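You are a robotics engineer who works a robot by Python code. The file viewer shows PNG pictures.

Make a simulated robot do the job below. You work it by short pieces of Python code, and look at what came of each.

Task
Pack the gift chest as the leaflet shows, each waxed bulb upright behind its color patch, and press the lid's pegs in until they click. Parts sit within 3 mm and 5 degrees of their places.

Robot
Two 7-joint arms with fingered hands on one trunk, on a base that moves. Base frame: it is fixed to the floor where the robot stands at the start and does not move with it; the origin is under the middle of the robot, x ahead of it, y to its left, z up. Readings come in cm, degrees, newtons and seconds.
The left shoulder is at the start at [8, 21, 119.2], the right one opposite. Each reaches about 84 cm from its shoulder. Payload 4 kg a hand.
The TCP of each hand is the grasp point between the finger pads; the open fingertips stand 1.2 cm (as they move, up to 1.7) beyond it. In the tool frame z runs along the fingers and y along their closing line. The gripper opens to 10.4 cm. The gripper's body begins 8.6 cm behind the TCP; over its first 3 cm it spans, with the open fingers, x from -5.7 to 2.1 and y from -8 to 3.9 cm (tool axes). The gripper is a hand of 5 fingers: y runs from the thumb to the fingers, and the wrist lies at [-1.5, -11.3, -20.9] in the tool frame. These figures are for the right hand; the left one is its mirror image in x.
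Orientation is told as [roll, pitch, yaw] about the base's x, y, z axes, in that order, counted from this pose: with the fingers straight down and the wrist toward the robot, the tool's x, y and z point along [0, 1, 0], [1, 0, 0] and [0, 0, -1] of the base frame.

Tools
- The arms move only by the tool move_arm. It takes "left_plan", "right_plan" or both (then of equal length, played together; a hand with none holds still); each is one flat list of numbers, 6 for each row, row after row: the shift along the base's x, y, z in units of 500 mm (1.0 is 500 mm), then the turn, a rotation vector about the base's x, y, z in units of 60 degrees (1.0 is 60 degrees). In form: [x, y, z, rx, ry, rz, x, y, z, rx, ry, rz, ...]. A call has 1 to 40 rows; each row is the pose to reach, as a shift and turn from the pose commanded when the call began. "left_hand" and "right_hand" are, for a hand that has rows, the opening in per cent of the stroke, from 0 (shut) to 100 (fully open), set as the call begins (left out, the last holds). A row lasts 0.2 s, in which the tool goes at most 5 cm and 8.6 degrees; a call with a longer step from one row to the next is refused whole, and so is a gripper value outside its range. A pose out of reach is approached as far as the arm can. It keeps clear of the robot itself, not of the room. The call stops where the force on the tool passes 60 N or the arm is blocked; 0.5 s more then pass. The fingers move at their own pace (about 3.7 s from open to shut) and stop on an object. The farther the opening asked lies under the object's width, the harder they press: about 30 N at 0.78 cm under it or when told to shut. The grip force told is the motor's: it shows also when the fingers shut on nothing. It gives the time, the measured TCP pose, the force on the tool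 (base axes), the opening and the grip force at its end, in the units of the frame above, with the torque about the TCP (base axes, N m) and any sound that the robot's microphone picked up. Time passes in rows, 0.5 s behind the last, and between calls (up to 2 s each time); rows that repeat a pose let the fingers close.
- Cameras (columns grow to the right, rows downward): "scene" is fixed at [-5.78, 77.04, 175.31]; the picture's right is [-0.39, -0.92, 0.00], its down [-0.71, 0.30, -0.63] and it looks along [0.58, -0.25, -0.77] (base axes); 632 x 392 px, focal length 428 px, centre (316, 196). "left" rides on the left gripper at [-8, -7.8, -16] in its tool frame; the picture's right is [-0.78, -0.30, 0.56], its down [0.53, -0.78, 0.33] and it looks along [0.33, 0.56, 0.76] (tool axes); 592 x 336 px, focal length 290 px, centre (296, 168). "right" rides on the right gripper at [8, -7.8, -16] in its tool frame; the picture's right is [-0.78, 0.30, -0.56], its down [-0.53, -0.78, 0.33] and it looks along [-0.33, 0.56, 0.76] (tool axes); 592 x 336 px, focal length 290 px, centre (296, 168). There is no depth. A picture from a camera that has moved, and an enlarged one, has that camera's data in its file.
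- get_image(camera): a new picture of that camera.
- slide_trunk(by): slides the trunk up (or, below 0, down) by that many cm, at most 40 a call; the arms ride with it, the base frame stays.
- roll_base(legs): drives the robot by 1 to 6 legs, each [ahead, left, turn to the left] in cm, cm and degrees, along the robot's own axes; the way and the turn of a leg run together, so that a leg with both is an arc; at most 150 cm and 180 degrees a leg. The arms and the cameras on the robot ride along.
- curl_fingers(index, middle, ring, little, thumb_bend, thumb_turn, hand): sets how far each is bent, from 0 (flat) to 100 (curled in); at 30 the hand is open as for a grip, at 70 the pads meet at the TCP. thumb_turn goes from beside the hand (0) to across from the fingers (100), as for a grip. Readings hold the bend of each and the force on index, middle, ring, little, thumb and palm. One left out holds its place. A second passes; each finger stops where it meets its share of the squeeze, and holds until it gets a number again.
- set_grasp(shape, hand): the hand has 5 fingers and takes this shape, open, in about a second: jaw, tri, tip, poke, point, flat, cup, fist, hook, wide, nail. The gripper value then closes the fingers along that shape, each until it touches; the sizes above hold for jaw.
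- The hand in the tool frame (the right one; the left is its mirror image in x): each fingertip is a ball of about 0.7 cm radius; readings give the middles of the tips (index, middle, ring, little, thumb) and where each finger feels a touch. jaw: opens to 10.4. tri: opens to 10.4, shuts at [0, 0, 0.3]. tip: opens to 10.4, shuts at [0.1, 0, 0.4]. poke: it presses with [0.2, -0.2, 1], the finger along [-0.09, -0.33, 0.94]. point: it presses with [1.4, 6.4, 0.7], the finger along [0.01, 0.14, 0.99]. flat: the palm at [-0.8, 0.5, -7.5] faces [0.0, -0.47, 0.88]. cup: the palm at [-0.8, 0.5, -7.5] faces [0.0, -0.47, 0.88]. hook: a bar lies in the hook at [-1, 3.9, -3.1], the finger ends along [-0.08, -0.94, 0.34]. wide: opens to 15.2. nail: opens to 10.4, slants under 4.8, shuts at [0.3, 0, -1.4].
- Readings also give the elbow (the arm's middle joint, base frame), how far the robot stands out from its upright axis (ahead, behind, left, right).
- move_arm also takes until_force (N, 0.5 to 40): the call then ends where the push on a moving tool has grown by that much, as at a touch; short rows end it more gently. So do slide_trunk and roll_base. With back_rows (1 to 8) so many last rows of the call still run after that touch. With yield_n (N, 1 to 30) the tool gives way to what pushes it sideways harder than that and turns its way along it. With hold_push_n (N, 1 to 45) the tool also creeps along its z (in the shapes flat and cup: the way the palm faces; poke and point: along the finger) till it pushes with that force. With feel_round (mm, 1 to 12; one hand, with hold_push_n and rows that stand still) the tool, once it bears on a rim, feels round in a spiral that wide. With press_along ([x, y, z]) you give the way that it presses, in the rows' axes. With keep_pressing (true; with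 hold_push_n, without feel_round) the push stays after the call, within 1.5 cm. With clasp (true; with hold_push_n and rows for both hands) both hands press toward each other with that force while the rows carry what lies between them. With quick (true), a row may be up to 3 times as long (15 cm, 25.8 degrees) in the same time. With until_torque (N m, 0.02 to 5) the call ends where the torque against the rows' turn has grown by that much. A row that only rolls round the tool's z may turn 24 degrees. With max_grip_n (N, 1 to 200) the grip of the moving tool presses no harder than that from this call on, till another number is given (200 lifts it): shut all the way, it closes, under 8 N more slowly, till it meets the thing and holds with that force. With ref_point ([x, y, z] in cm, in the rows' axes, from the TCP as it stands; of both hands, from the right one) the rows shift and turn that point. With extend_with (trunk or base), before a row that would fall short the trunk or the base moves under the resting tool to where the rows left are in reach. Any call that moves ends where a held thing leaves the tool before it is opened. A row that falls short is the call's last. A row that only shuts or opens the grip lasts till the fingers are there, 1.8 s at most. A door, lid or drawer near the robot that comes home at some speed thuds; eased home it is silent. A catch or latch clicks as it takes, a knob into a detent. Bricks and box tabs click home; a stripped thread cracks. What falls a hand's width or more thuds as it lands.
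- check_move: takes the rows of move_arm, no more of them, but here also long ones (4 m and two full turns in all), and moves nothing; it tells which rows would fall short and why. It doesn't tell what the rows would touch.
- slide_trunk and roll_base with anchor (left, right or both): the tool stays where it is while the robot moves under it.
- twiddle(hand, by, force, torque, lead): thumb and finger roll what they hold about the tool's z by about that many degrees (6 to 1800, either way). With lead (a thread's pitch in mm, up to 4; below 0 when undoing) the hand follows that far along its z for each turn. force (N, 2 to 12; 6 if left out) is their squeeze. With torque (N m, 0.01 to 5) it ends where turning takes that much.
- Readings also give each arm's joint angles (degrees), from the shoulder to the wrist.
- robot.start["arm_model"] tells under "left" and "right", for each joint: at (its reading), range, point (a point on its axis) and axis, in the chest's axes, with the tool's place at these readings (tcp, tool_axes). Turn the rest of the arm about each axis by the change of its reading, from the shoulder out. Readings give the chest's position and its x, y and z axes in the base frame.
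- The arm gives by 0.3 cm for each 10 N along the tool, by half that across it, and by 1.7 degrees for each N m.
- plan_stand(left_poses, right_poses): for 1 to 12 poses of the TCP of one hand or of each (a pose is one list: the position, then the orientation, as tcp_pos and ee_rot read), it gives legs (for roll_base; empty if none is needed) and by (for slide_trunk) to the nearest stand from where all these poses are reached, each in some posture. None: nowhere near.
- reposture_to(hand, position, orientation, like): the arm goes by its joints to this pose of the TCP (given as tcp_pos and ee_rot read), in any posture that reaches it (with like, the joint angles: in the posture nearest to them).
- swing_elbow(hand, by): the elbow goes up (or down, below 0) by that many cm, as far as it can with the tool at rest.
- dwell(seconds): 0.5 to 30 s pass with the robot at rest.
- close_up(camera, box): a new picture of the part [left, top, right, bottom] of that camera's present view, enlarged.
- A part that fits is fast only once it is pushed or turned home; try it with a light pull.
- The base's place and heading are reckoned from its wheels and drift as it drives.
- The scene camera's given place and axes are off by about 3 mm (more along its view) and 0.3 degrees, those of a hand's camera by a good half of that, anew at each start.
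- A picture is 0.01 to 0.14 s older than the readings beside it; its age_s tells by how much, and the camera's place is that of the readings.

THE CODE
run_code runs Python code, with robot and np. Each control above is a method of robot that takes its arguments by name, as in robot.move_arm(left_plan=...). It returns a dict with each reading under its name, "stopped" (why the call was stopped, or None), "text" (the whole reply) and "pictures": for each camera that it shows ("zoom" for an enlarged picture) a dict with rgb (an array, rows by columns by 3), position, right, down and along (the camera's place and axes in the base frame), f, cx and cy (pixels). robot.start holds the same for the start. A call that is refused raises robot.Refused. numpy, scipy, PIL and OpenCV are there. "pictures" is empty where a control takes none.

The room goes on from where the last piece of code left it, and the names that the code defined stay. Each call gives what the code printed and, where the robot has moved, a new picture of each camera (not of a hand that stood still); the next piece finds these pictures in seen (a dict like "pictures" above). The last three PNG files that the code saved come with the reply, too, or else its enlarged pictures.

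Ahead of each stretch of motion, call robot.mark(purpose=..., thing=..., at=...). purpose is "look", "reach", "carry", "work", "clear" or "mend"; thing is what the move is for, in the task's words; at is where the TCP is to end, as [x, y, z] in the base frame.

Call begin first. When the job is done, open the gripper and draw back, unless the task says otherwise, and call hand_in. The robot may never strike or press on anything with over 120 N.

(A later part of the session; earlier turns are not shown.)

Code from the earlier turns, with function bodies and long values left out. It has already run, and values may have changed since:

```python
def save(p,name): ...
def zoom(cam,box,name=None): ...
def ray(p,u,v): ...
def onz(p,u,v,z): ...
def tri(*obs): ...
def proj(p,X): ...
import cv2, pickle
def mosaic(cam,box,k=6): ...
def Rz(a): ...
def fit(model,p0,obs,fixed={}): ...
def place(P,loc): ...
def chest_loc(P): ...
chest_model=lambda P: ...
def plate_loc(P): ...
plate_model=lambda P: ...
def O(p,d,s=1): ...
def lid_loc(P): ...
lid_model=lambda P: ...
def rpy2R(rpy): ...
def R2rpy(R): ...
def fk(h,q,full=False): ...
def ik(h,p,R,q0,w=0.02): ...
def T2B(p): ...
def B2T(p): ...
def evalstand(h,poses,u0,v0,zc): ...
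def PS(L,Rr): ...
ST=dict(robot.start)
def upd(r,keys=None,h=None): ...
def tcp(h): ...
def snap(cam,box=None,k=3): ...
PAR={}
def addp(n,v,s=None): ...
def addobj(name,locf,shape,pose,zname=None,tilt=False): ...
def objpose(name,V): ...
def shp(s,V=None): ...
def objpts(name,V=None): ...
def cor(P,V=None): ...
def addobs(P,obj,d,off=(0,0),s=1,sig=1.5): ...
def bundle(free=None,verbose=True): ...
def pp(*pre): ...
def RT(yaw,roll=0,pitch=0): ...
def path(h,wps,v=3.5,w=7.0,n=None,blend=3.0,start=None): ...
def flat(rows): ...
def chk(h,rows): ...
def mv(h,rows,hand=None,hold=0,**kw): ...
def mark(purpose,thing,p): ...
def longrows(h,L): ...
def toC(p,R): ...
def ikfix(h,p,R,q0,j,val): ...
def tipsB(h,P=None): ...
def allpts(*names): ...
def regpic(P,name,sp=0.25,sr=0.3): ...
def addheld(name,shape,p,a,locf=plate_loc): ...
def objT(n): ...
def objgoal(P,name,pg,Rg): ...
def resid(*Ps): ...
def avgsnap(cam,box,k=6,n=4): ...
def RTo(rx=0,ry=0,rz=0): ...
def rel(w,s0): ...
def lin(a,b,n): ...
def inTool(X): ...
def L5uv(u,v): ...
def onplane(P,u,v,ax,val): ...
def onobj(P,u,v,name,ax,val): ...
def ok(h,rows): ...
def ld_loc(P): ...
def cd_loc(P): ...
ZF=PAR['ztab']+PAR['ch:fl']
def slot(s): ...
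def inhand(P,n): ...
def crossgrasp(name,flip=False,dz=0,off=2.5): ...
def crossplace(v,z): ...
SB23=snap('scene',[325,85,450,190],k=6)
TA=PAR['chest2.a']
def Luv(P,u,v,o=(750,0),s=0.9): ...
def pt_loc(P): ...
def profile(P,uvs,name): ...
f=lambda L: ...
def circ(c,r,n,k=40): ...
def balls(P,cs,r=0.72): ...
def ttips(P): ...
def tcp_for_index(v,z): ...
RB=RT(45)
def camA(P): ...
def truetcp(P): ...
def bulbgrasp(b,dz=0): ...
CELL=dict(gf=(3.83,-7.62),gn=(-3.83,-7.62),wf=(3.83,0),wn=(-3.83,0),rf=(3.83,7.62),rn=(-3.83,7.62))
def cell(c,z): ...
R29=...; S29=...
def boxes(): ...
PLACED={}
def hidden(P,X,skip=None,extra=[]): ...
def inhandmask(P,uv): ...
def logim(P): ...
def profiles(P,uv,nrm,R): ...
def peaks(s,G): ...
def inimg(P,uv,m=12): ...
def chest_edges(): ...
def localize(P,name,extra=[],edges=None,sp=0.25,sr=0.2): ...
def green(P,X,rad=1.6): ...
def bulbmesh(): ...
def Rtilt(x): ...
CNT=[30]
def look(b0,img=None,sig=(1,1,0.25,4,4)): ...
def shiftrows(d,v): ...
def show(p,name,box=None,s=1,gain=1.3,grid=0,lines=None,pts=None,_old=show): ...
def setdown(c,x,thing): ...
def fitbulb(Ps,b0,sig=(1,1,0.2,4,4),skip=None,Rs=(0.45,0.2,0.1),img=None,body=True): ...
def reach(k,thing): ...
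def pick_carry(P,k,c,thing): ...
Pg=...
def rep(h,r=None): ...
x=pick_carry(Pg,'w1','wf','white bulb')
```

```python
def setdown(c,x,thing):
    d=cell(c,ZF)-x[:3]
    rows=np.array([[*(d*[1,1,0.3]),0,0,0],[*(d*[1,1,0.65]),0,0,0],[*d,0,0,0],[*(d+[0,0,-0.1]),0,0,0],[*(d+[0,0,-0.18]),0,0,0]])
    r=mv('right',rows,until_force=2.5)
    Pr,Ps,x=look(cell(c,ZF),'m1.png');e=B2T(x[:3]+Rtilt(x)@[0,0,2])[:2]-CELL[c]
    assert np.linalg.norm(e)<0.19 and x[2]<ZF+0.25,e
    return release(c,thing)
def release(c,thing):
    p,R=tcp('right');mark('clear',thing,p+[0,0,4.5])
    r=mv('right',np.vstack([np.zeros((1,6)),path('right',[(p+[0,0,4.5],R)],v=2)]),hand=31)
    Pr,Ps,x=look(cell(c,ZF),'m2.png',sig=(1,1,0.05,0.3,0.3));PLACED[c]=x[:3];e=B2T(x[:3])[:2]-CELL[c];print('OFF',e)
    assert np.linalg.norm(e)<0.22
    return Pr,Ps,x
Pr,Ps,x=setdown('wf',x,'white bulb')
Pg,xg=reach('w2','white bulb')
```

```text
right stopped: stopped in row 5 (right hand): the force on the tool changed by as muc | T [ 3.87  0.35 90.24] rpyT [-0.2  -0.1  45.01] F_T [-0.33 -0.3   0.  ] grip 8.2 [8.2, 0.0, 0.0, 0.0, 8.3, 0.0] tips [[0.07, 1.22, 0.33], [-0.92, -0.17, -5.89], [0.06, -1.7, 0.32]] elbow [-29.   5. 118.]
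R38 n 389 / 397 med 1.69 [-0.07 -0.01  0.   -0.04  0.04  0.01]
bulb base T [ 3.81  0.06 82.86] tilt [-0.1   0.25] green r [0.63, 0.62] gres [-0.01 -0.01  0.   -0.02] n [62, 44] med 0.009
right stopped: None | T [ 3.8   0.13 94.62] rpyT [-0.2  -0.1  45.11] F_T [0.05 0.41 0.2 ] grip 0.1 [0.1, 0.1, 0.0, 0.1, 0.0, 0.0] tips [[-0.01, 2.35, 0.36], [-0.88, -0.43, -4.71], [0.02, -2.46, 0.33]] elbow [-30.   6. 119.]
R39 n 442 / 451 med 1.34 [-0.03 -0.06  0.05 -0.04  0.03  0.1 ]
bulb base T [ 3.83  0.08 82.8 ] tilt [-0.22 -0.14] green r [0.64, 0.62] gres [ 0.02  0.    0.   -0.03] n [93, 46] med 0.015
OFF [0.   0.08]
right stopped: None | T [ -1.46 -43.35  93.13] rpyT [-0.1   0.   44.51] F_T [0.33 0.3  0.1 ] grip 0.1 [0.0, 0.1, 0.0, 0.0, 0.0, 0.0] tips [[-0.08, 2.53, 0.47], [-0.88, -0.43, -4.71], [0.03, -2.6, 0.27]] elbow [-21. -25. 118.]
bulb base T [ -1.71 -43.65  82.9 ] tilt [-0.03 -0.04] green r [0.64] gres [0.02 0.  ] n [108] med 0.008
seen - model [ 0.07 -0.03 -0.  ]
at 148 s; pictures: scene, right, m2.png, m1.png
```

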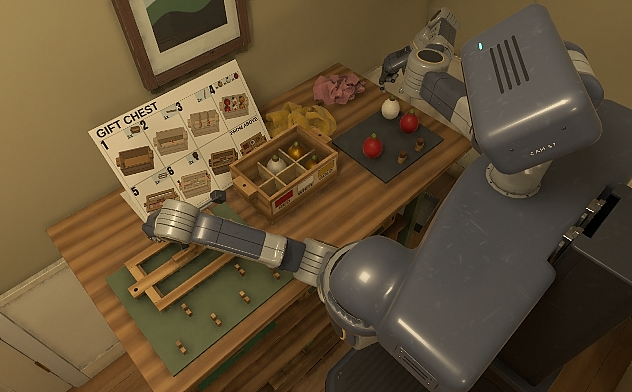

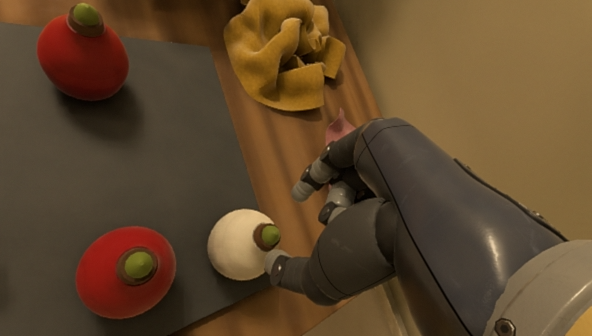

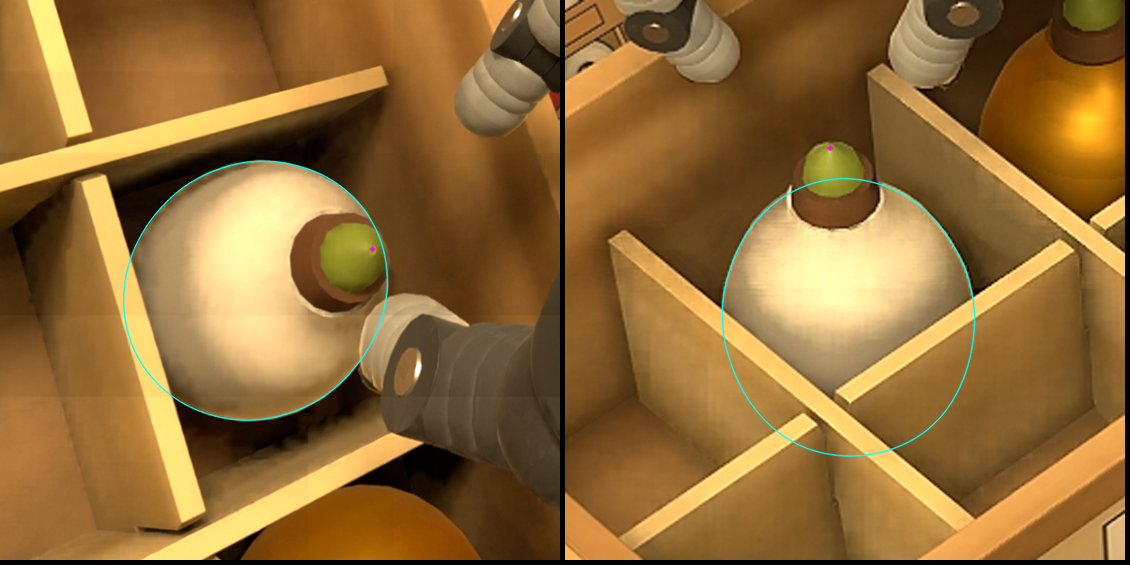

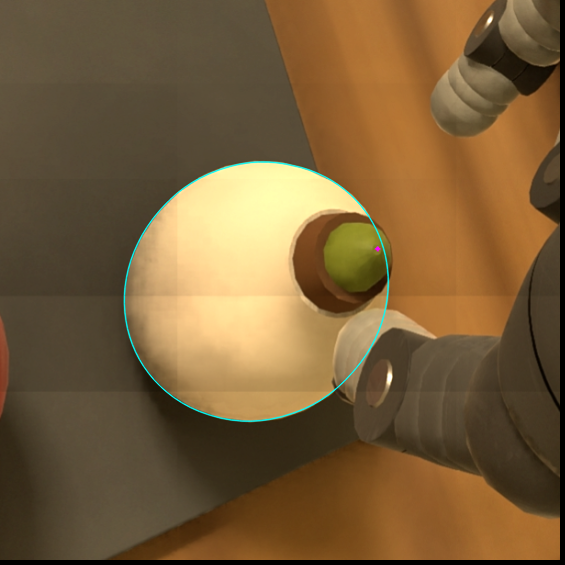

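```python
x=pick_carry(Pg,'w2','wn','white bulb')
```

```text
bulb base T [ -1.74 -43.63  82.9 ] tilt [0. 0.] green r [0.64] gres [-0. -0.] n [] med None
right stopped: None | T [ -1.71 -43.56  90.19] rpyT [-0.2   0.   45.21] F_T [-0.45  0.5   0.5 ] grip 0.0 [0.0, 0.0, 0.0, 0.1, 0.1, 0.0] tips [[-0.08, 2.53, 0.47], [-0.88, -0.43, -4.71], [0.03, -2.6, 0.27]] elbow [-22. -26. 116.]
right stopped: None | T [ -1.75 -43.57  90.24] rpyT [-0.2   0.   45.21] F_T [-0.69  0.16  0.9 ] grip 8.7 [6.9, 0.1, 0.0, 0.0, 7.5, 0.1] tips [[-0.07, 1.39, 0.35], [-0.75, -0.39, -5.17], [0.04, -1.41, 0.34]] elbow [-22. -26. 116.]
    {'left_mean force': [-0.11, 0.05, 0.06], 'right_mean force': [-0.1, -0.09, 0.33]}
right stopped: None | T [-3.79  0.1  99.84] rpyT [ 0.1   0.2  45.21] F_T [-0.19  0.07 -0.7 ] grip 8.3 [7.1, 0.1, 0.1, 0.1, 7.1, 0.0] tips [[-0.07, 1.39, 0.35], [-0.82, -0.21, -5.95], [0.13, -1.34, 0.19]] elbow [-34.   9. 122.]
R40 n 403 / 404 med 0.87 [-0.05  0.02  0.03 -0.06  0.07 -0.01]
bulb base T [-3.81  0.04 92.49] tilt [-0.63  0.78] green r [0.63, 0.62] gres [-0.03  0.   -0.   -0.05] n [93, 132] med 0.012
right stopped: None | T [-3.68  0.19 90.87] rpyT [ 0.1   0.2  45.21] F_T [-0.42  0.59 -1.4 ] grip 8.3 [6.6, 0.0, 0.0, 0.0, 6.5, 0.0] tips [[0.1, 1.4, 0.37], [-0.82, -0.21, -5.95], [0.13, -1.34, 0.19]] elbow [-34.   9. 117.]
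R41 n 320 / 322 med 0.94 [-0.03 -0.11  0.17 -0.02  0.09  0.04]
bulb base T [-3.85 -0.   83.36] tilt [-1.12  0.97] green r [0.62, 0.62] gres [-0.02 -0.   -0.   -0.03] n [27, 34] med 0.006
at 159 s; pictures: scene, right, m2.png, m1.png
```

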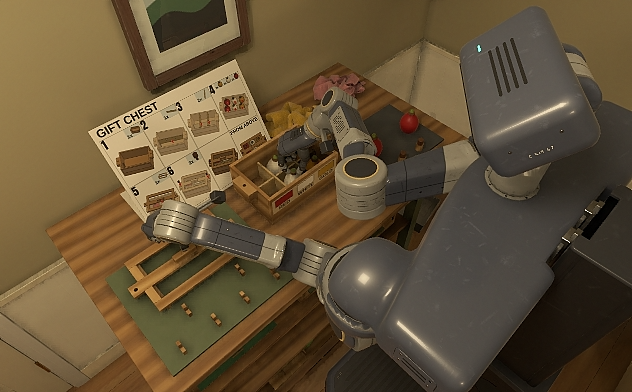

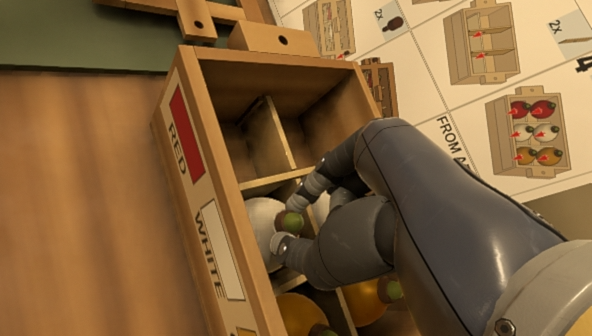

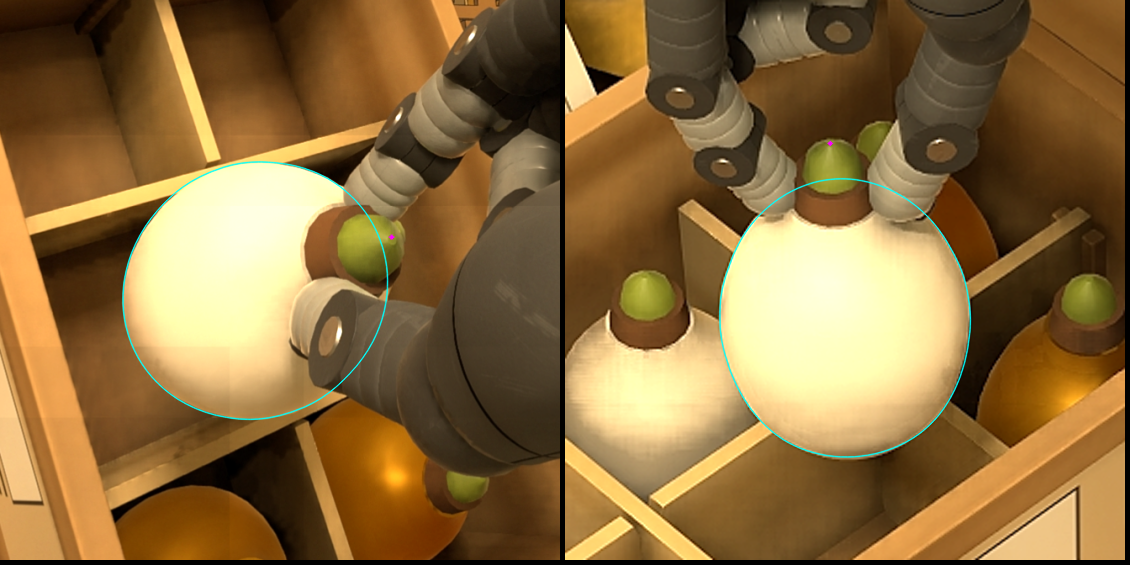

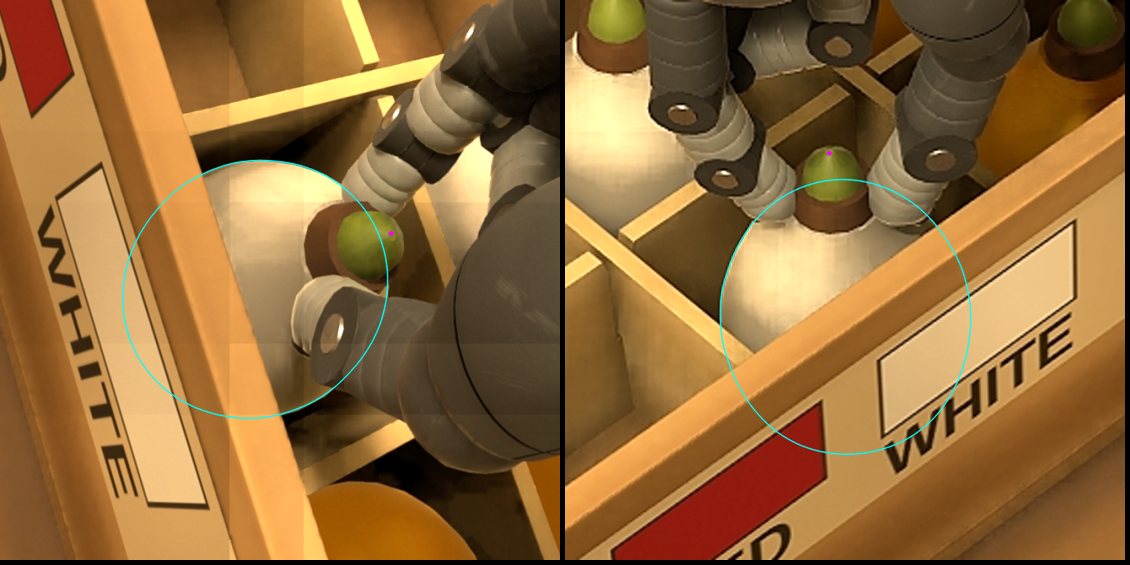

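```python
Pr,Ps,x=setdown('wn',x,'white bulb')
Pg,xg=reach('r1','red bulb')
RP1=snap('right',k=4)
for c in ('rf','rn'): print(c,ok('right',longrows('right',[(-9.5,-26,102,45),(*CELL[c],102,45),(*CELL[c],90,45)])))
```

```text
right stopped: None | T [-3.84  0.13 90.35] rpyT [ 0.1   0.1  45.21] F_T [ 0.08 -0.35  1.3 ] grip 8.7 [6.8, 0.0, 0.1, 0.0, 7.2, 0.0] tips [[0.1, 1.4, 0.37], [-0.82, -0.21, -5.95], [0.13, -1.34, 0.19]] elbow [-34.   9. 117.]
R42 n 313 / 317 med 0.98 [ 0.01 -0.03  0.13 -0.02  0.15  0.06]
bulb base T [-3.91 -0.1  82.89] tilt [-1.65  0.44] green r [0.63, 0.61] gres [-0.02  0.   -0.   -0.03] n [21, 29] med 0.006
right stopped: None | T [-3.81  0.07 94.66] rpyT [ 0.1   0.1  45.21] F_T [-0.69  0.16  0.8 ] grip 0.1 [0.0, 0.1, 0.0, 0.0, 0.0, 0.1] tips [[0.04, 2.38, 0.36], [-0.88, -0.28, -4.8], [-0.12, -2.39, 0.25]] elbow [-34.  10. 120.]
R43 n 351 / 354 med 0.95 [-0.03 -0.06  0.08  0.   -0.02  0.07]
bulb base T [-3.89 -0.07 82.8 ] tilt [-0.15 -0.09] green r [0.64, 0.61] gres [ 0.    0.01 -0.01 -0.03] n [61, 29] med 0.013
OFF [-0.06 -0.07]
right stopped: None | T [ -9.39 -26.    93.31] rpyT [-0.1  -0.1  44.51] F_T [-0.28  0.11  0.3 ] grip 0.0 [0.0, 0.0, 0.0, 0.0, 0.1, 0.1] tips [[-0.01, 2.6, 0.44], [-0.88, -0.28, -4.8], [0.06, -2.61, 0.3]] elbow [-22.  -6. 118.]
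bulb base T [ -9.33 -26.06  82.89] tilt [-0.04 -0.05] green r [0.63] gres [0.06 0.01] n [108] med 0.018
seen - model [ 0.12  0.01 -0.01]
rf True
rn True
at 165 s; pictures: scene, right, m2.png, m1.png
```

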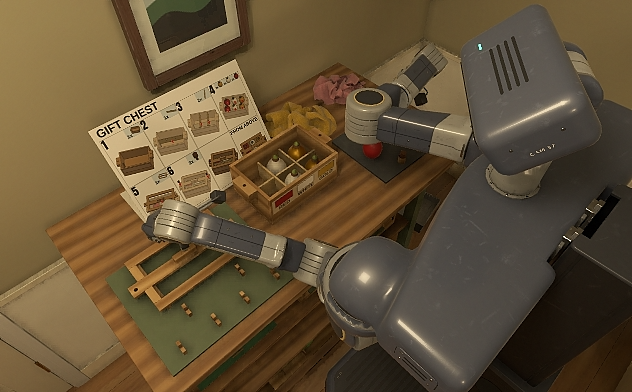

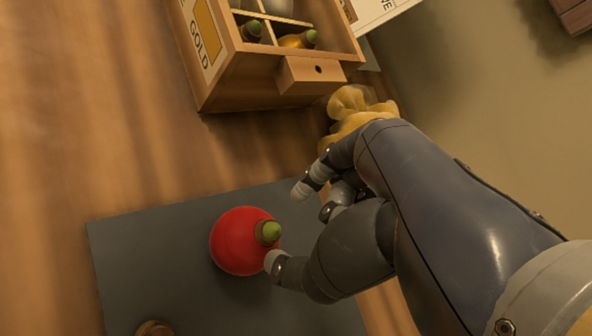

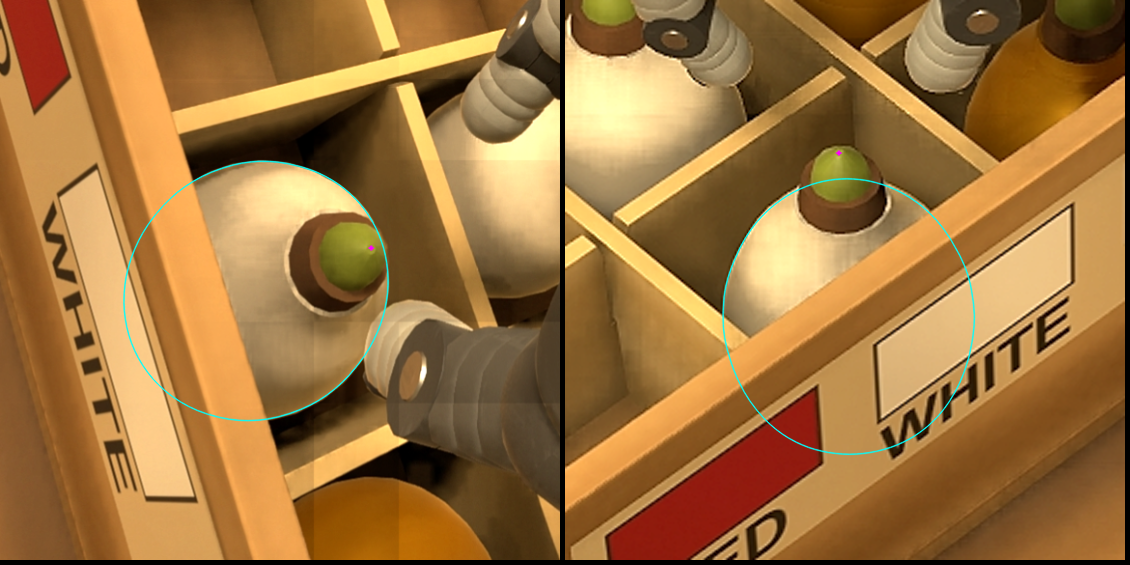

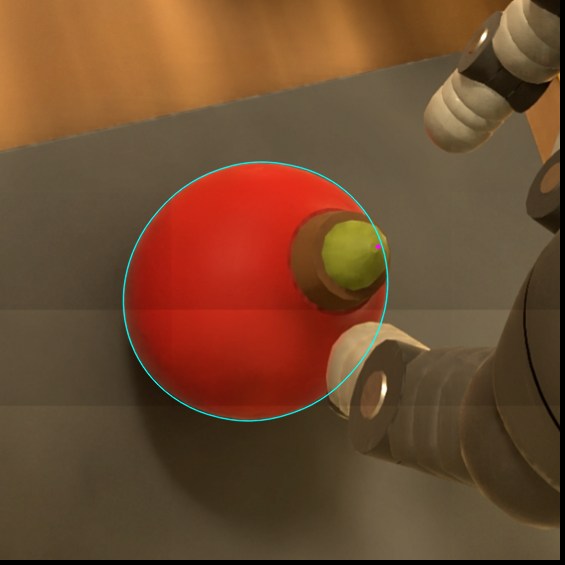

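```python
x=pick_carry(Pg,'r1','rf','red bulb')
```

```text
bulb base T [ -9.41 -26.02  82.9 ] tilt [-0.  0.] green r [0.63] gres [-0.  0.] n [] med None
right stopped: None | T [ -9.51 -25.82  90.22] rpyT [ 0.    0.   45.11] F_T [ 0.24 -0.2  -0.9 ] grip 0.0 [0.0, 0.0, 0.0, 0.1, 0.0, 0.1] tips [[-0.01, 2.6, 0.44], [-0.88, -0.28, -4.8], [0.06, -2.61, 0.3]] elbow [-22.  -6. 116.]
right stopped: None | T [ -9.46 -25.83  90.16] rpyT [ 0.    0.   45.11] F_T [-0.87 -0.31  0.7 ] grip 7.5 [7.9, 0.1, 0.0, 0.0, 8.4, 0.0] tips [[0.14, 1.23, 0.4], [-0.92, -0.33, -5.2], [-0.04, -1.44, 0.38]] elbow [-22.  -6. 116.]
    {'left_mean force': [-0.17, -0.09, 0.04], 'right_mean force': [-0.31, -0.15, 0.35]}
right stopped: None | T [ 3.97  7.61 99.94] rpyT [ 0.    0.   45.11] F_T [ 0.16 -0.7  -0.7 ] grip 7.9 [7.8, 0.1, 0.0, 0.1, 7.7, 0.1] tips [[0.08, 1.42, 0.45], [-0.84, -0.3, -5.88], [-0.04, -1.44, 0.38]] elbow [-32.   8. 122.]
R44 n 265 / 269 med 1.23 [-0.12 -0.    0.08 -0.03 -0.2   0.03]
bulb base T [ 3.87  7.54 92.52] tilt [-0.73  0.24] green r [0.63, 0.62] gres [ 0.   -0.02  0.01 -0.  ] n [92, 134] med 0.015
right stopped: None | T [ 4.    7.71 91.03] rpyT [ 0.1   0.   45.11] F_T [ 0.68  0.92 -1.6 ] grip 8.1 [7.8, 0.1, 0.0, 0.1, 7.7, 0.0] tips [[0.08, 1.42, 0.45], [-0.84, -0.3, -5.88], [-0.04, -1.44, 0.38]] elbow [-31.   7. 117.]
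R45 n 215 / 219 med 1.21 [-0.1  -0.01  0.06 -0.07 -0.18  0.07]
bulb base T [ 4.03  7.47 83.51] tilt [-1.01  0.27] green r [0.63, 0.62] gres [-0.01 -0.   -0.   -0.02] n [73, 41] med 0.011
at 174 s; pictures: scene, right, m2.png, m1.png
```

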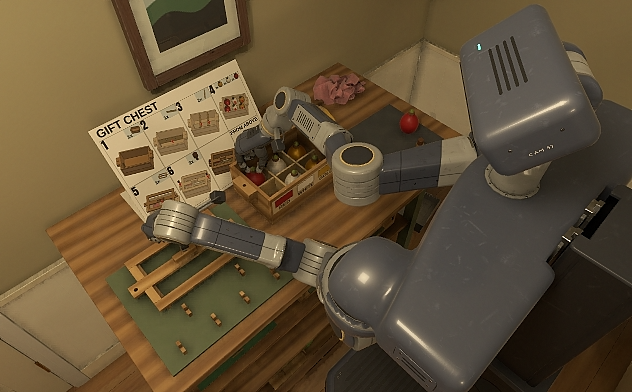

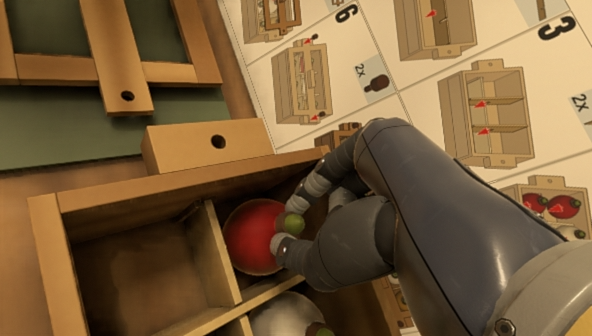

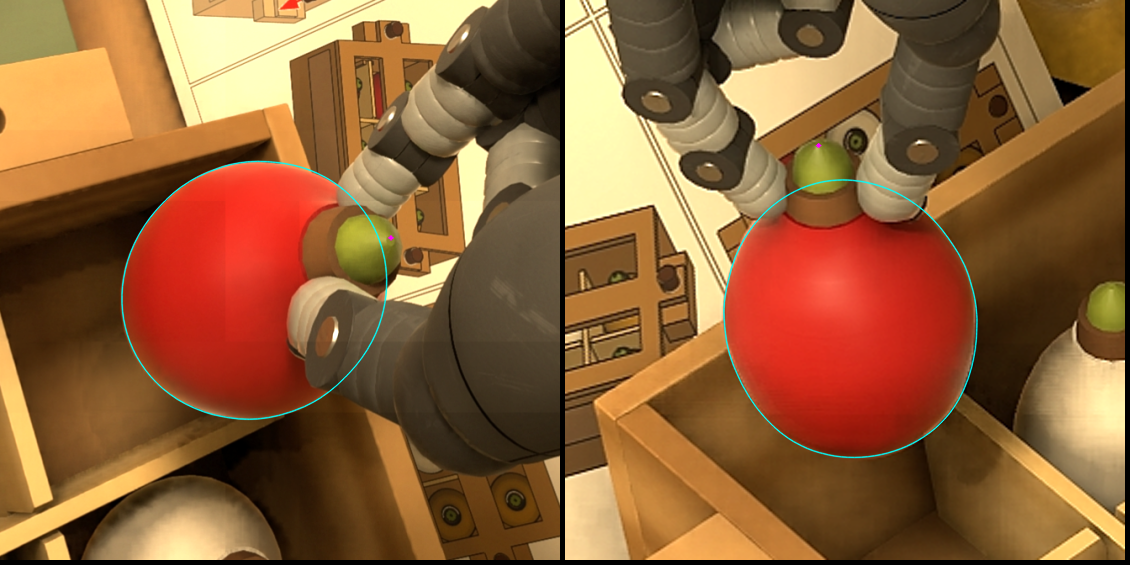

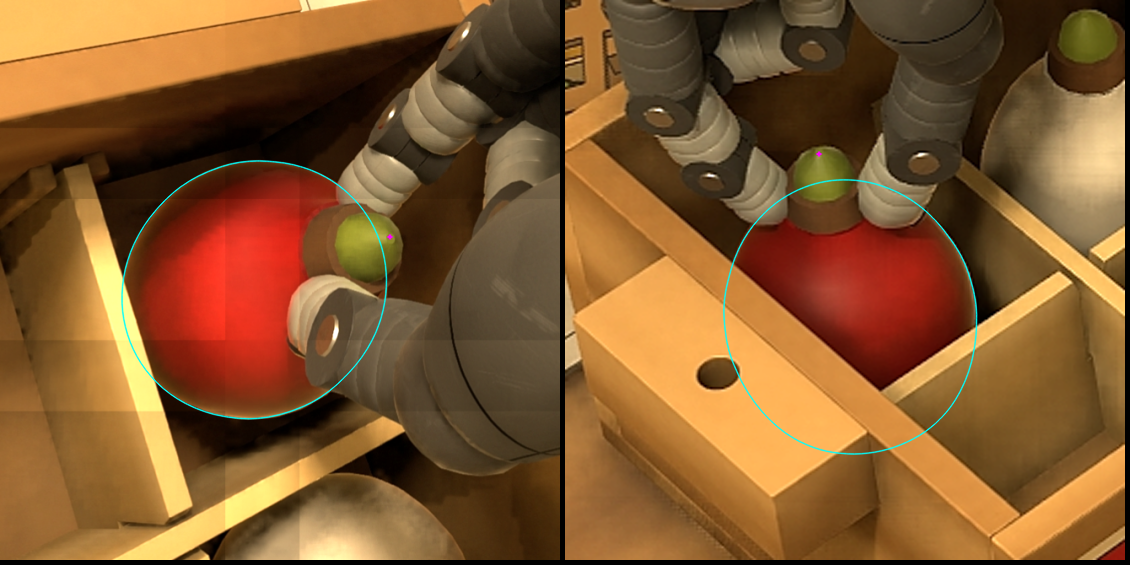

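```python
Pr,Ps,x=setdown('rf',x,'red bulb')
Pg,xg=reach('r2','red bulb')
RP2=snap('right',k=4)
print(ok('right',longrows('right',[(-10,-42.5,102,45),(*CELL['rn'],102,45),(*CELL['rn'],90,45)])))
```

```text
right stopped: stopped in row 5 (right hand): the force on the tool changed by as muc | T [ 3.72  7.71 90.32] rpyT [-0.    0.1  45.11] F_T [-0.32  0.01  0.2 ] grip 8.1 [7.9, 0.1, 0.0, 0.0, 8.0, 0.1] tips [[0.08, 1.42, 0.45], [-0.84, -0.3, -5.88], [-0.04, -1.44, 0.38]] elbow [-31.   8. 117.]
R46 n 200 / 206 med 1.75 [-0.21 -0.01 -0.03 -0.11 -0.36 -0.08]
bulb base T [ 3.76  7.59 82.8 ] tilt [-0.61  0.25] green r [0.63, 0.62] gres [-0.02 -0.   -0.   -0.02] n [56, 32] med 0.017
right stopped: None | T [ 3.75  7.94 94.72] rpyT [ 0.    0.   45.11] F_T [-1.08 -0.87  0.1 ] grip 0.1 [0.0, 0.0, 0.0, 0.1, 0.1, 0.1] tips [[0.0, 2.33, 0.34], [-0.89, -0.46, -4.69], [-0.03, -2.42, 0.33]] elbow [-32.   8. 118.]
R47 n 239 / 244 med 1.37 [-0.14  0.03 -0.03 -0.04 -0.11 -0.05]
bulb base T [ 3.74  7.62 82.79] tilt [-0.18 -0.16] green r [0.65, 0.62] gres [ 0.02 -0.    0.01 -0.03] n [90, 34] med 0.016
OFF [-0.09 -0.  ]
right stopped: None | T [-10.3  -42.77  93.29] rpyT [ 0.1   0.   45.11] F_T [-1.02 -0.14  0.1 ] grip 0.0 [0.0, 0.1, 0.0, 0.0, 0.0, 0.0] tips [[-0.02, 2.53, 0.39], [-0.88, -0.43, -4.74], [0.04, -2.73, 0.29]] elbow [-21. -22. 117.]
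bulb base T [-10.2  -42.47  82.89] tilt [-0.06 -0.04] green r [0.64] gres [0.05 0.01] n [112] med 0.01
seen - model [-0.06  0.02 -0.  ]
True
at 182 s; pictures: scene, right, m2.png, m1.png
```

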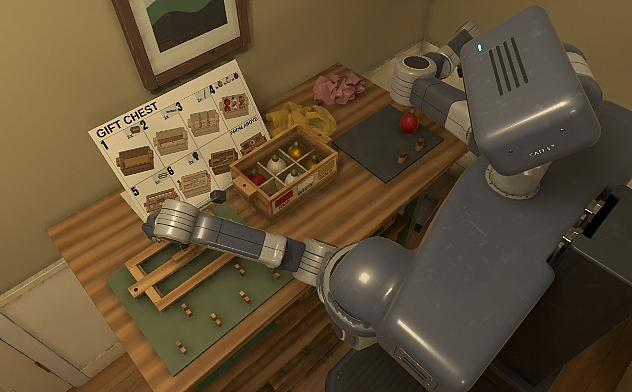

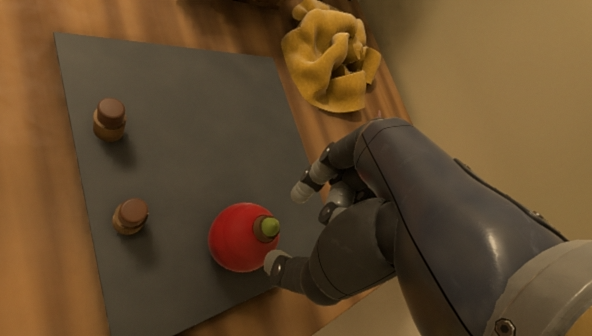

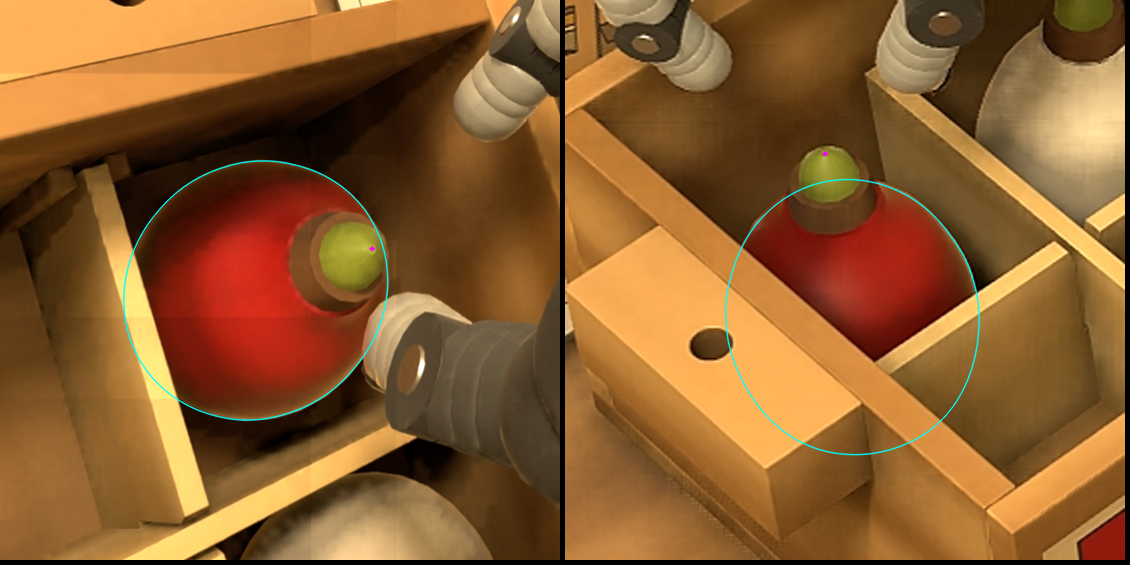

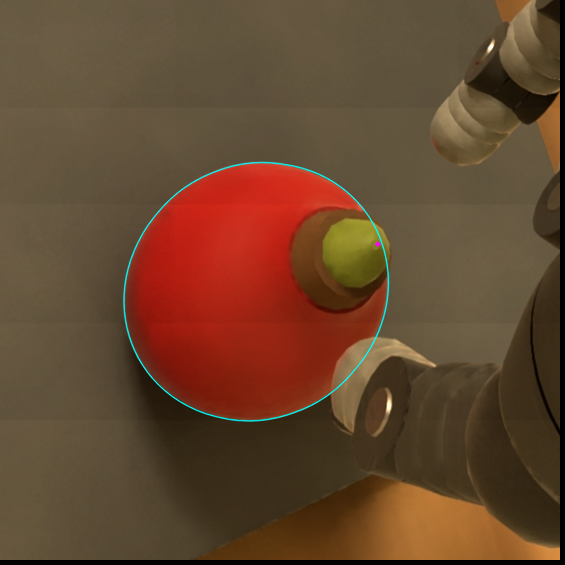

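```python
x=pick_carry(Pg,'r2','rn','red bulb')
```

```text
bulb base T [-10.26 -42.44  82.9 ] tilt [-0. -0.] green r [0.64] gres [0. 0.] n [] med None
right stopped: None | T [-10.11 -42.23  90.32] rpyT [-0.4  -0.1  45.01] F_T [ 0.31  0.52 -0.9 ] grip 0.0 [0.0, 0.1, 0.0, 0.0, 0.1, 0.0] tips [[-0.02, 2.53, 0.39], [-0.88, -0.43, -4.74], [0.04, -2.73, 0.29]] elbow [-21. -22. 115.]
right stopped: None | T [-10.1  -42.23  90.29] rpyT [-0.2  -0.1  45.11] F_T [-0.93 -0.18 -0.1 ] grip 7.8 [7.3, 0.1, 0.0, 0.0, 7.6, 0.1] tips [[0.07, 1.32, 0.4], [-0.94, -0.42, -5.22], [-0.08, -1.56, 0.25]] elbow [-21. -22. 115.]
    {'left_mean force': [-0.15, 0.17, -0.06], 'right_mean force': [-0.1, -0.14, 0.1]}
right stopped: None | T [-3.67  7.72 99.8 ] rpyT [ 0.2   0.   45.01] F_T [ 0.06 -0.13 -1.7 ] grip 7.7 [6.8, 0.0, 0.0, 0.0, 6.8, 0.0] tips [[0.07, 1.32, 0.4], [-0.92, -0.32, -5.8], [-0.08, -1.56, 0.25]] elbow [-38.  11. 121.]
R48 n 227 / 227 med 0.8 [-0.   -0.05 -0.05 -0.11 -0.03  0.02]
bulb base T [-3.93  7.56 92.48] tilt [-0.6  0.7] green r [0.64, 0.62] gres [-0.02  0.   -0.   -0.03] n [93, 135] med 0.011
right stopped: None | T [-3.75  7.71 90.72] rpyT [-0.4   0.2  44.91] F_T [-0.08  0.35 -1.4 ] grip 8.1 [6.8, 0.0, 0.0, 0.1, 6.9, 0.1] tips [[0.07, 1.32, 0.4], [-0.92, -0.32, -5.8], [-0.08, -1.56, 0.25]] elbow [-38.  11. 117.]
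R49 n 129 / 129 med 0.78 [-0.11 -0.01  0.13  0.07  0.28 -0.05]
bulb base T [-3.94  7.5  83.58] tilt [-0.5   1.15] green r [0.63, 0.62] gres [-0.03  0.   -0.   -0.02] n [26, 20] med 0.011
at 194 s; pictures: scene, right, m2.png, m1.png
```

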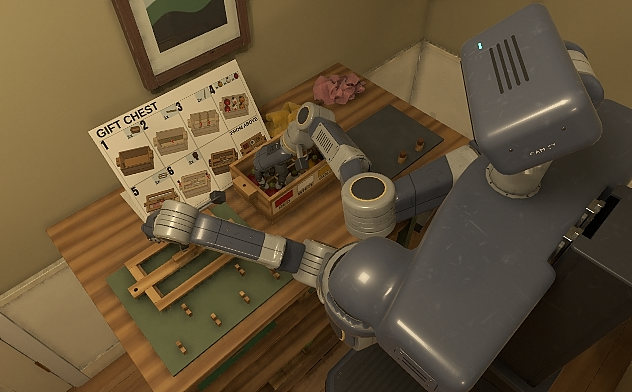

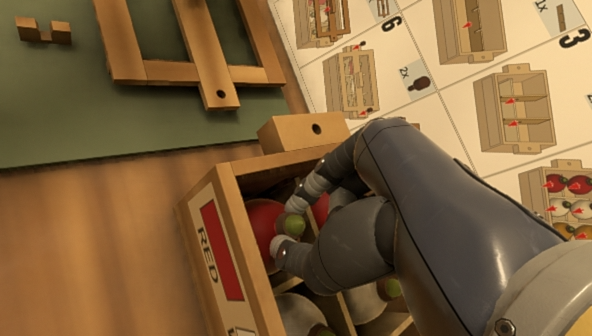

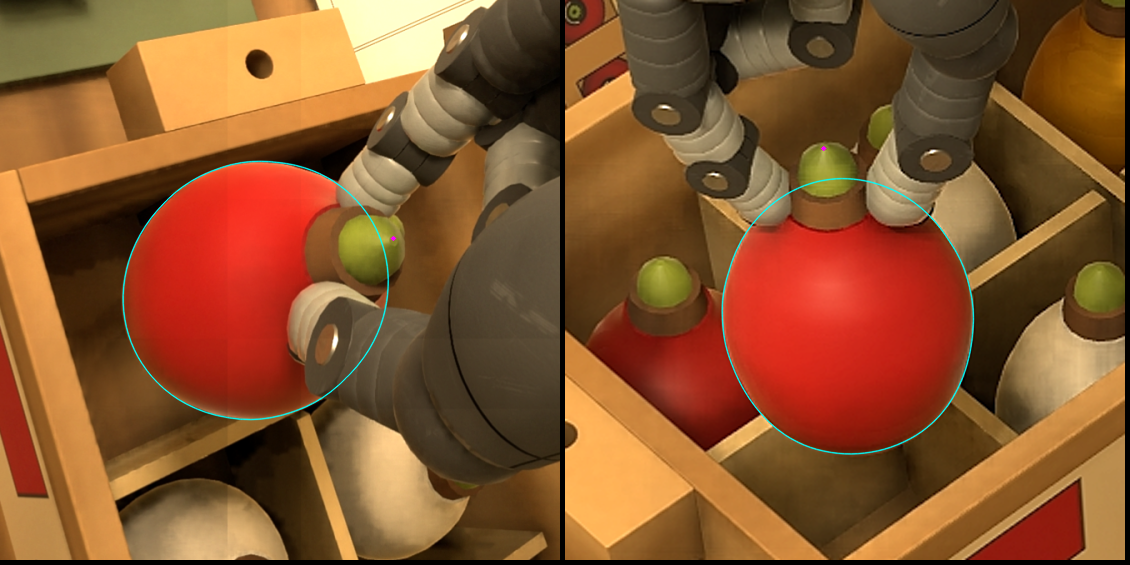

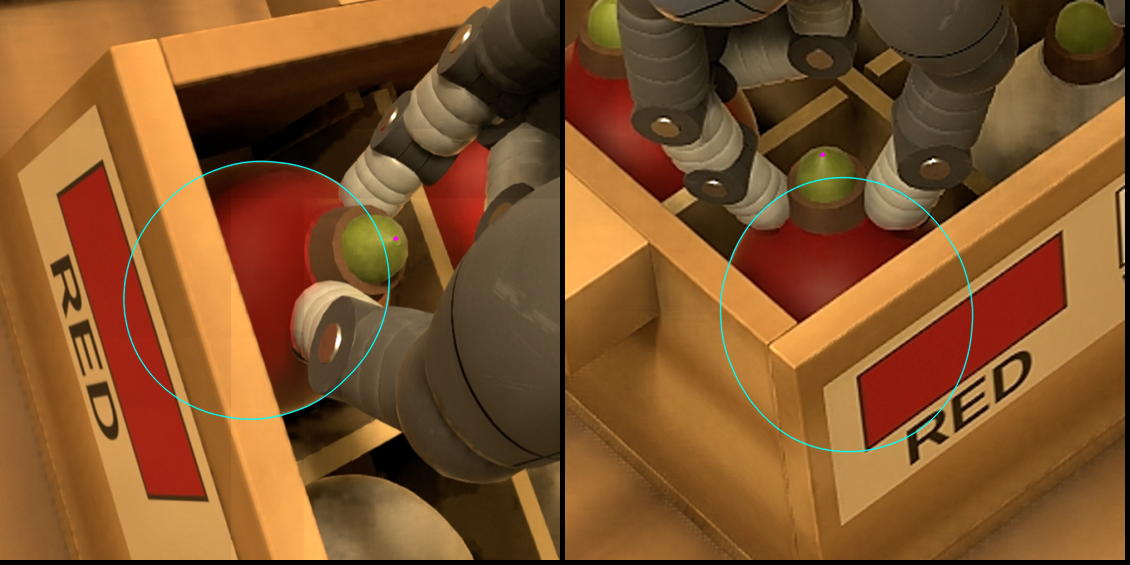

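```python
Pr,Ps,x=setdown('rn',x,'red bulb')
show(RP2,'m1.png',box=[320,350,680,980],s=2,grid=50,gain=1.8);show(SB23,'m2.png',box=[420,300,620,490],s=5,grid=50,gain=1.6)
show(R29,'m3.png',box=[1000,0,1180,150],s=5,gain=1.2)
```

```text
right stopped: stopped in row 5 (right hand): the force on the tool changed by as muc | T [-3.54  7.85 90.18] rpyT [-0.4   0.2  45.01] F_T [-0.02  0.22  0.1 ] grip 7.8 [7.2, 0.0, 0.0, 0.0, 7.3, 0.0] tips [[0.07, 1.32, 0.4], [-0.92, -0.32, -5.8], [-0.08, -1.56, 0.25]] elbow [-38.  11. 116.]
R50 n 123 / 123 med 0.67 [-0.07  0.05 -0.04 -0.02 -0.04  0.08]
bulb base T [-3.75  7.39 83.19] tilt [-2.36 -0.32] green r [0.62, 0.62] gres [-0.01 -0.08  0.03 -0.09] n [24, 22] med 0.03
Traceback (most recent call last):
  File "code79", line 2, in <module>
    Pr,Ps,x=setdown('rn',x,'red bulb')
            ~~~~~~~^^^^^^^^^^^^^^^^^^^
  File "code73", line 7, in setdown
    assert np.linalg.norm(e)<0.19 and x[2]<ZF+0.25,e
           ^^^^^^^^^^^^^^^^^^^^^^^^^^^^^^^^^^^^^^^
AssertionError: [ 0.07 -0.15]
at 195 s; pictures: scene, right, m1.png
```

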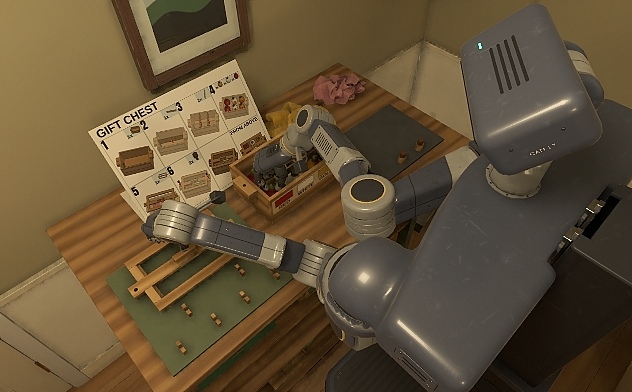

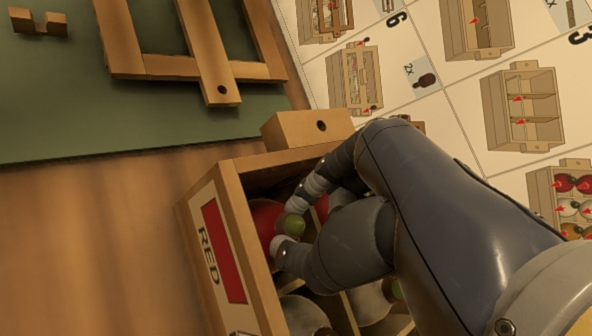

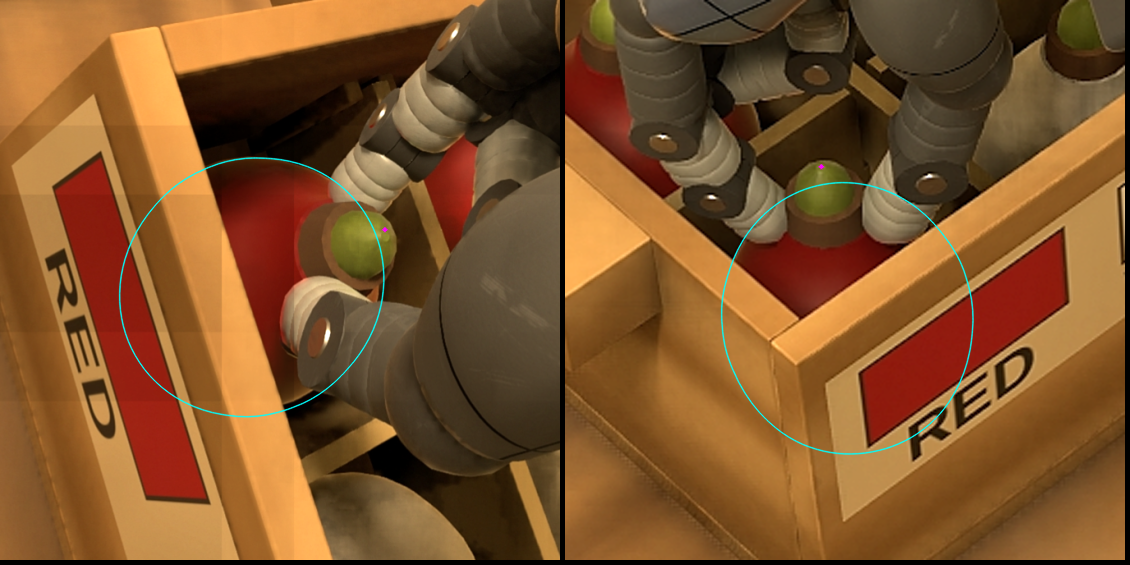

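```python
Pr=snap('right',[0,0,400,336],k=4);Ps=snap('scene',[222,95,350,232],k=6)
localize(Pr,'R51',extra=[cell('rn',ZF)]);CNT[0]=51
fitbulb([Pr,Ps],cell('rn',ZF),sig=(1,1,1,.1,.1),body=False)
fitbulb([Ps],cell('rn',ZF),sig=(1,1,.01,.1,.1),body=False);fitbulb([Pr],cell('rn',ZF),sig=(1,1,.01,.1,.1),body=False)
print(B2T(truetcp(Pr)[0]))
def chestshift(P,ref=S29):
    for n,X in (('earL',T2B([0,13.5,92.4])),('RED',T2B([-8.4,7.6,88])),('GOLD',T2B([-8.4,-7.6,88]))):
        c=proj(cor(ref),X).astype(int);c2=proj(cor(P),X).astype(int)
        a=cv2.cvtColor(ref['rgb'][c[1]-45:c[1]+45,c[0]-55:c[0]+55].astype(np.uint8),cv2.COLOR_RGB2GRAY);b=cv2.cvtColor(P['rgb'][c2[1]-65:c2[1]+65,c2[0]-75:c2[0]+75].astype(np.uint8),cv2.COLOR_RGB2GRAY)
        m=cv2.matchTemplate(b,a,cv2.TM_CCOEFF_NORMED);j,i=np.unravel_index(m.argmax(),m.shape);print(n,(i-20,j-20),round(float(m.max()),2),end='; ')
    print()
chestshift(Ps)
```

```text
R51 n 123 / 123 med 0.69 [-0.07  0.05 -0.04 -0.01 -0.04  0.07]
bulb base T [-3.6   7.62 82.84] tilt [-0. -0.] green r [0.62, 0.62] gres [-0.02  0.   -0.01 -0.02] n [] med None
bulb base T [-3.58  7.6  82.78] tilt [0. 0.] green r [0.62] gres [0. 0.] n [] med None
bulb base T [-3.53  7.61 82.78] tilt [-0.  0.] green r [0.62] gres [-0.  0.] n [] med None
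[-3.54  7.76 90.11]
earL (np.int64(0), np.int64(0)) 0.99; RED (np.int64(0), np.int64(0)) 1.0; GOLD (np.int64(0), np.int64(0)) 0.58;
at 195 s; pictures: 1532_zoom.png, 1533_zoom.png, 1534_zoom.png
```

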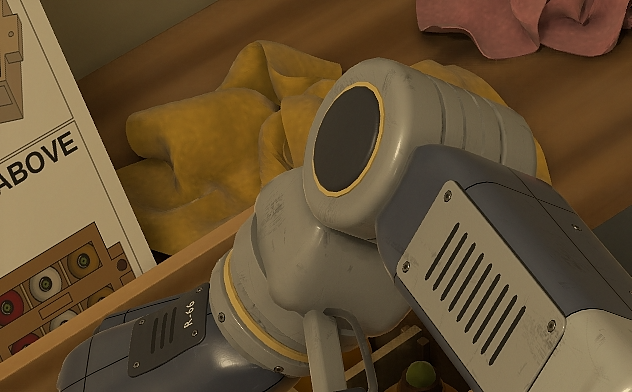

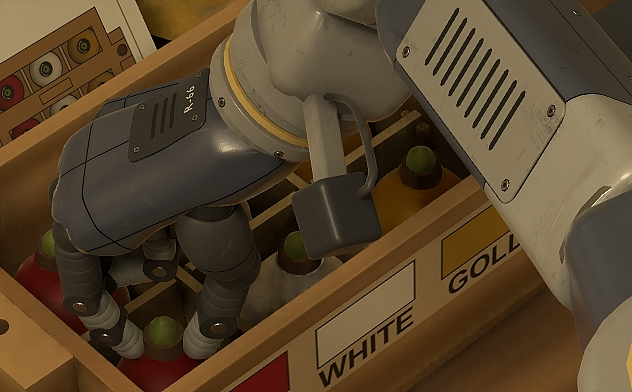

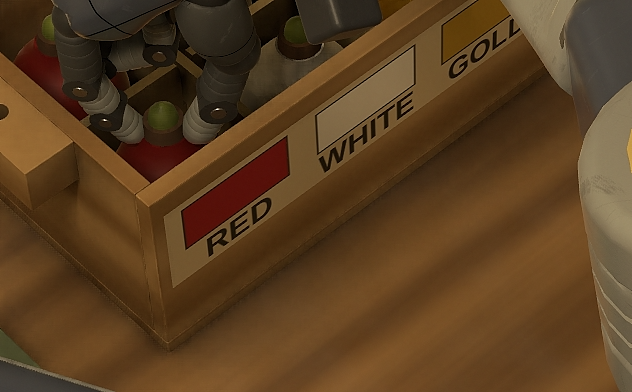

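```python
d=Rz(TA)@np.array([-0.14,0.03,0])
rows=np.array([[0,0,0.2,0,0,0],[*(d+[0,0,0.25]),0,0,0],[*(d+[0,0,0.1]),0,0,0],[*(d+[0,0,-0.03]),0,0,0]])
r=mv('right',rows)
p,R=tcp('right');mark('clear','red bulb',p+[0,0,4.5])
r=mv('right',np.vstack([np.zeros((1,6)),path('right',[(p+[0,0,4.5],R)],v=2)]),hand=31)
Pr=snap('right',[0,0,400,336],k=4);Ps=snap('scene',[222,95,350,232],k=6)
localize(Pr,'R52',extra=[cell('rn',ZF)]);CNT[0]=52
x=fitbulb([Pr,Ps],cell('rn',ZF),sig=(1,1,.05,.1,.1),body=False);PLACED['rn']=x[:3]
show(RP2,'m1.png',box=[320,350,680,980],s=2,grid=50,gain=1.8);show(SB23,'m2.png',box=[420,300,620,490],s=5,grid=50,gain=1.6)
show(R29,'m3.png',box=[1000,0,1180,150],s=5,gain=1.2)
```

```text
right stopped: None | T [-3.56  7.92 90.07] rpyT [-0.4   0.1  45.01] F_T [-0.8   0.42  0.7 ] grip 7.7 [7.2, 0.0, 0.1, 0.1, 7.6, 0.1] tips [[0.07, 1.32, 0.4], [-0.92, -0.32, -5.8], [-0.08, -1.56, 0.25]] elbow [-38.  11. 116.]
right stopped: None | T [-3.57  7.85 94.53] rpyT [-0.4   0.2  44.91] F_T [-0.42  0.59 -0.5 ] grip 0.0 [0.1, 0.1, 0.0, 0.1, 0.0, 0.0] tips [[0.05, 2.33, 0.35], [-0.89, -0.45, -4.87], [-0.05, -2.44, 0.35]] elbow [-38.  12. 118.]
R52 n 173 / 174 med 0.92 [-0.13 -0.07  0.02 -0.12  0.02  0.01]
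bulb base T [-3.85  7.61 82.77] tilt [-0. -0.] green r [0.64, 0.61] gres [-0.02  0.   -0.   -0.02] n [] med None
at 199 s; pictures: scene, right, m1.png, m2.png, m3.png
```

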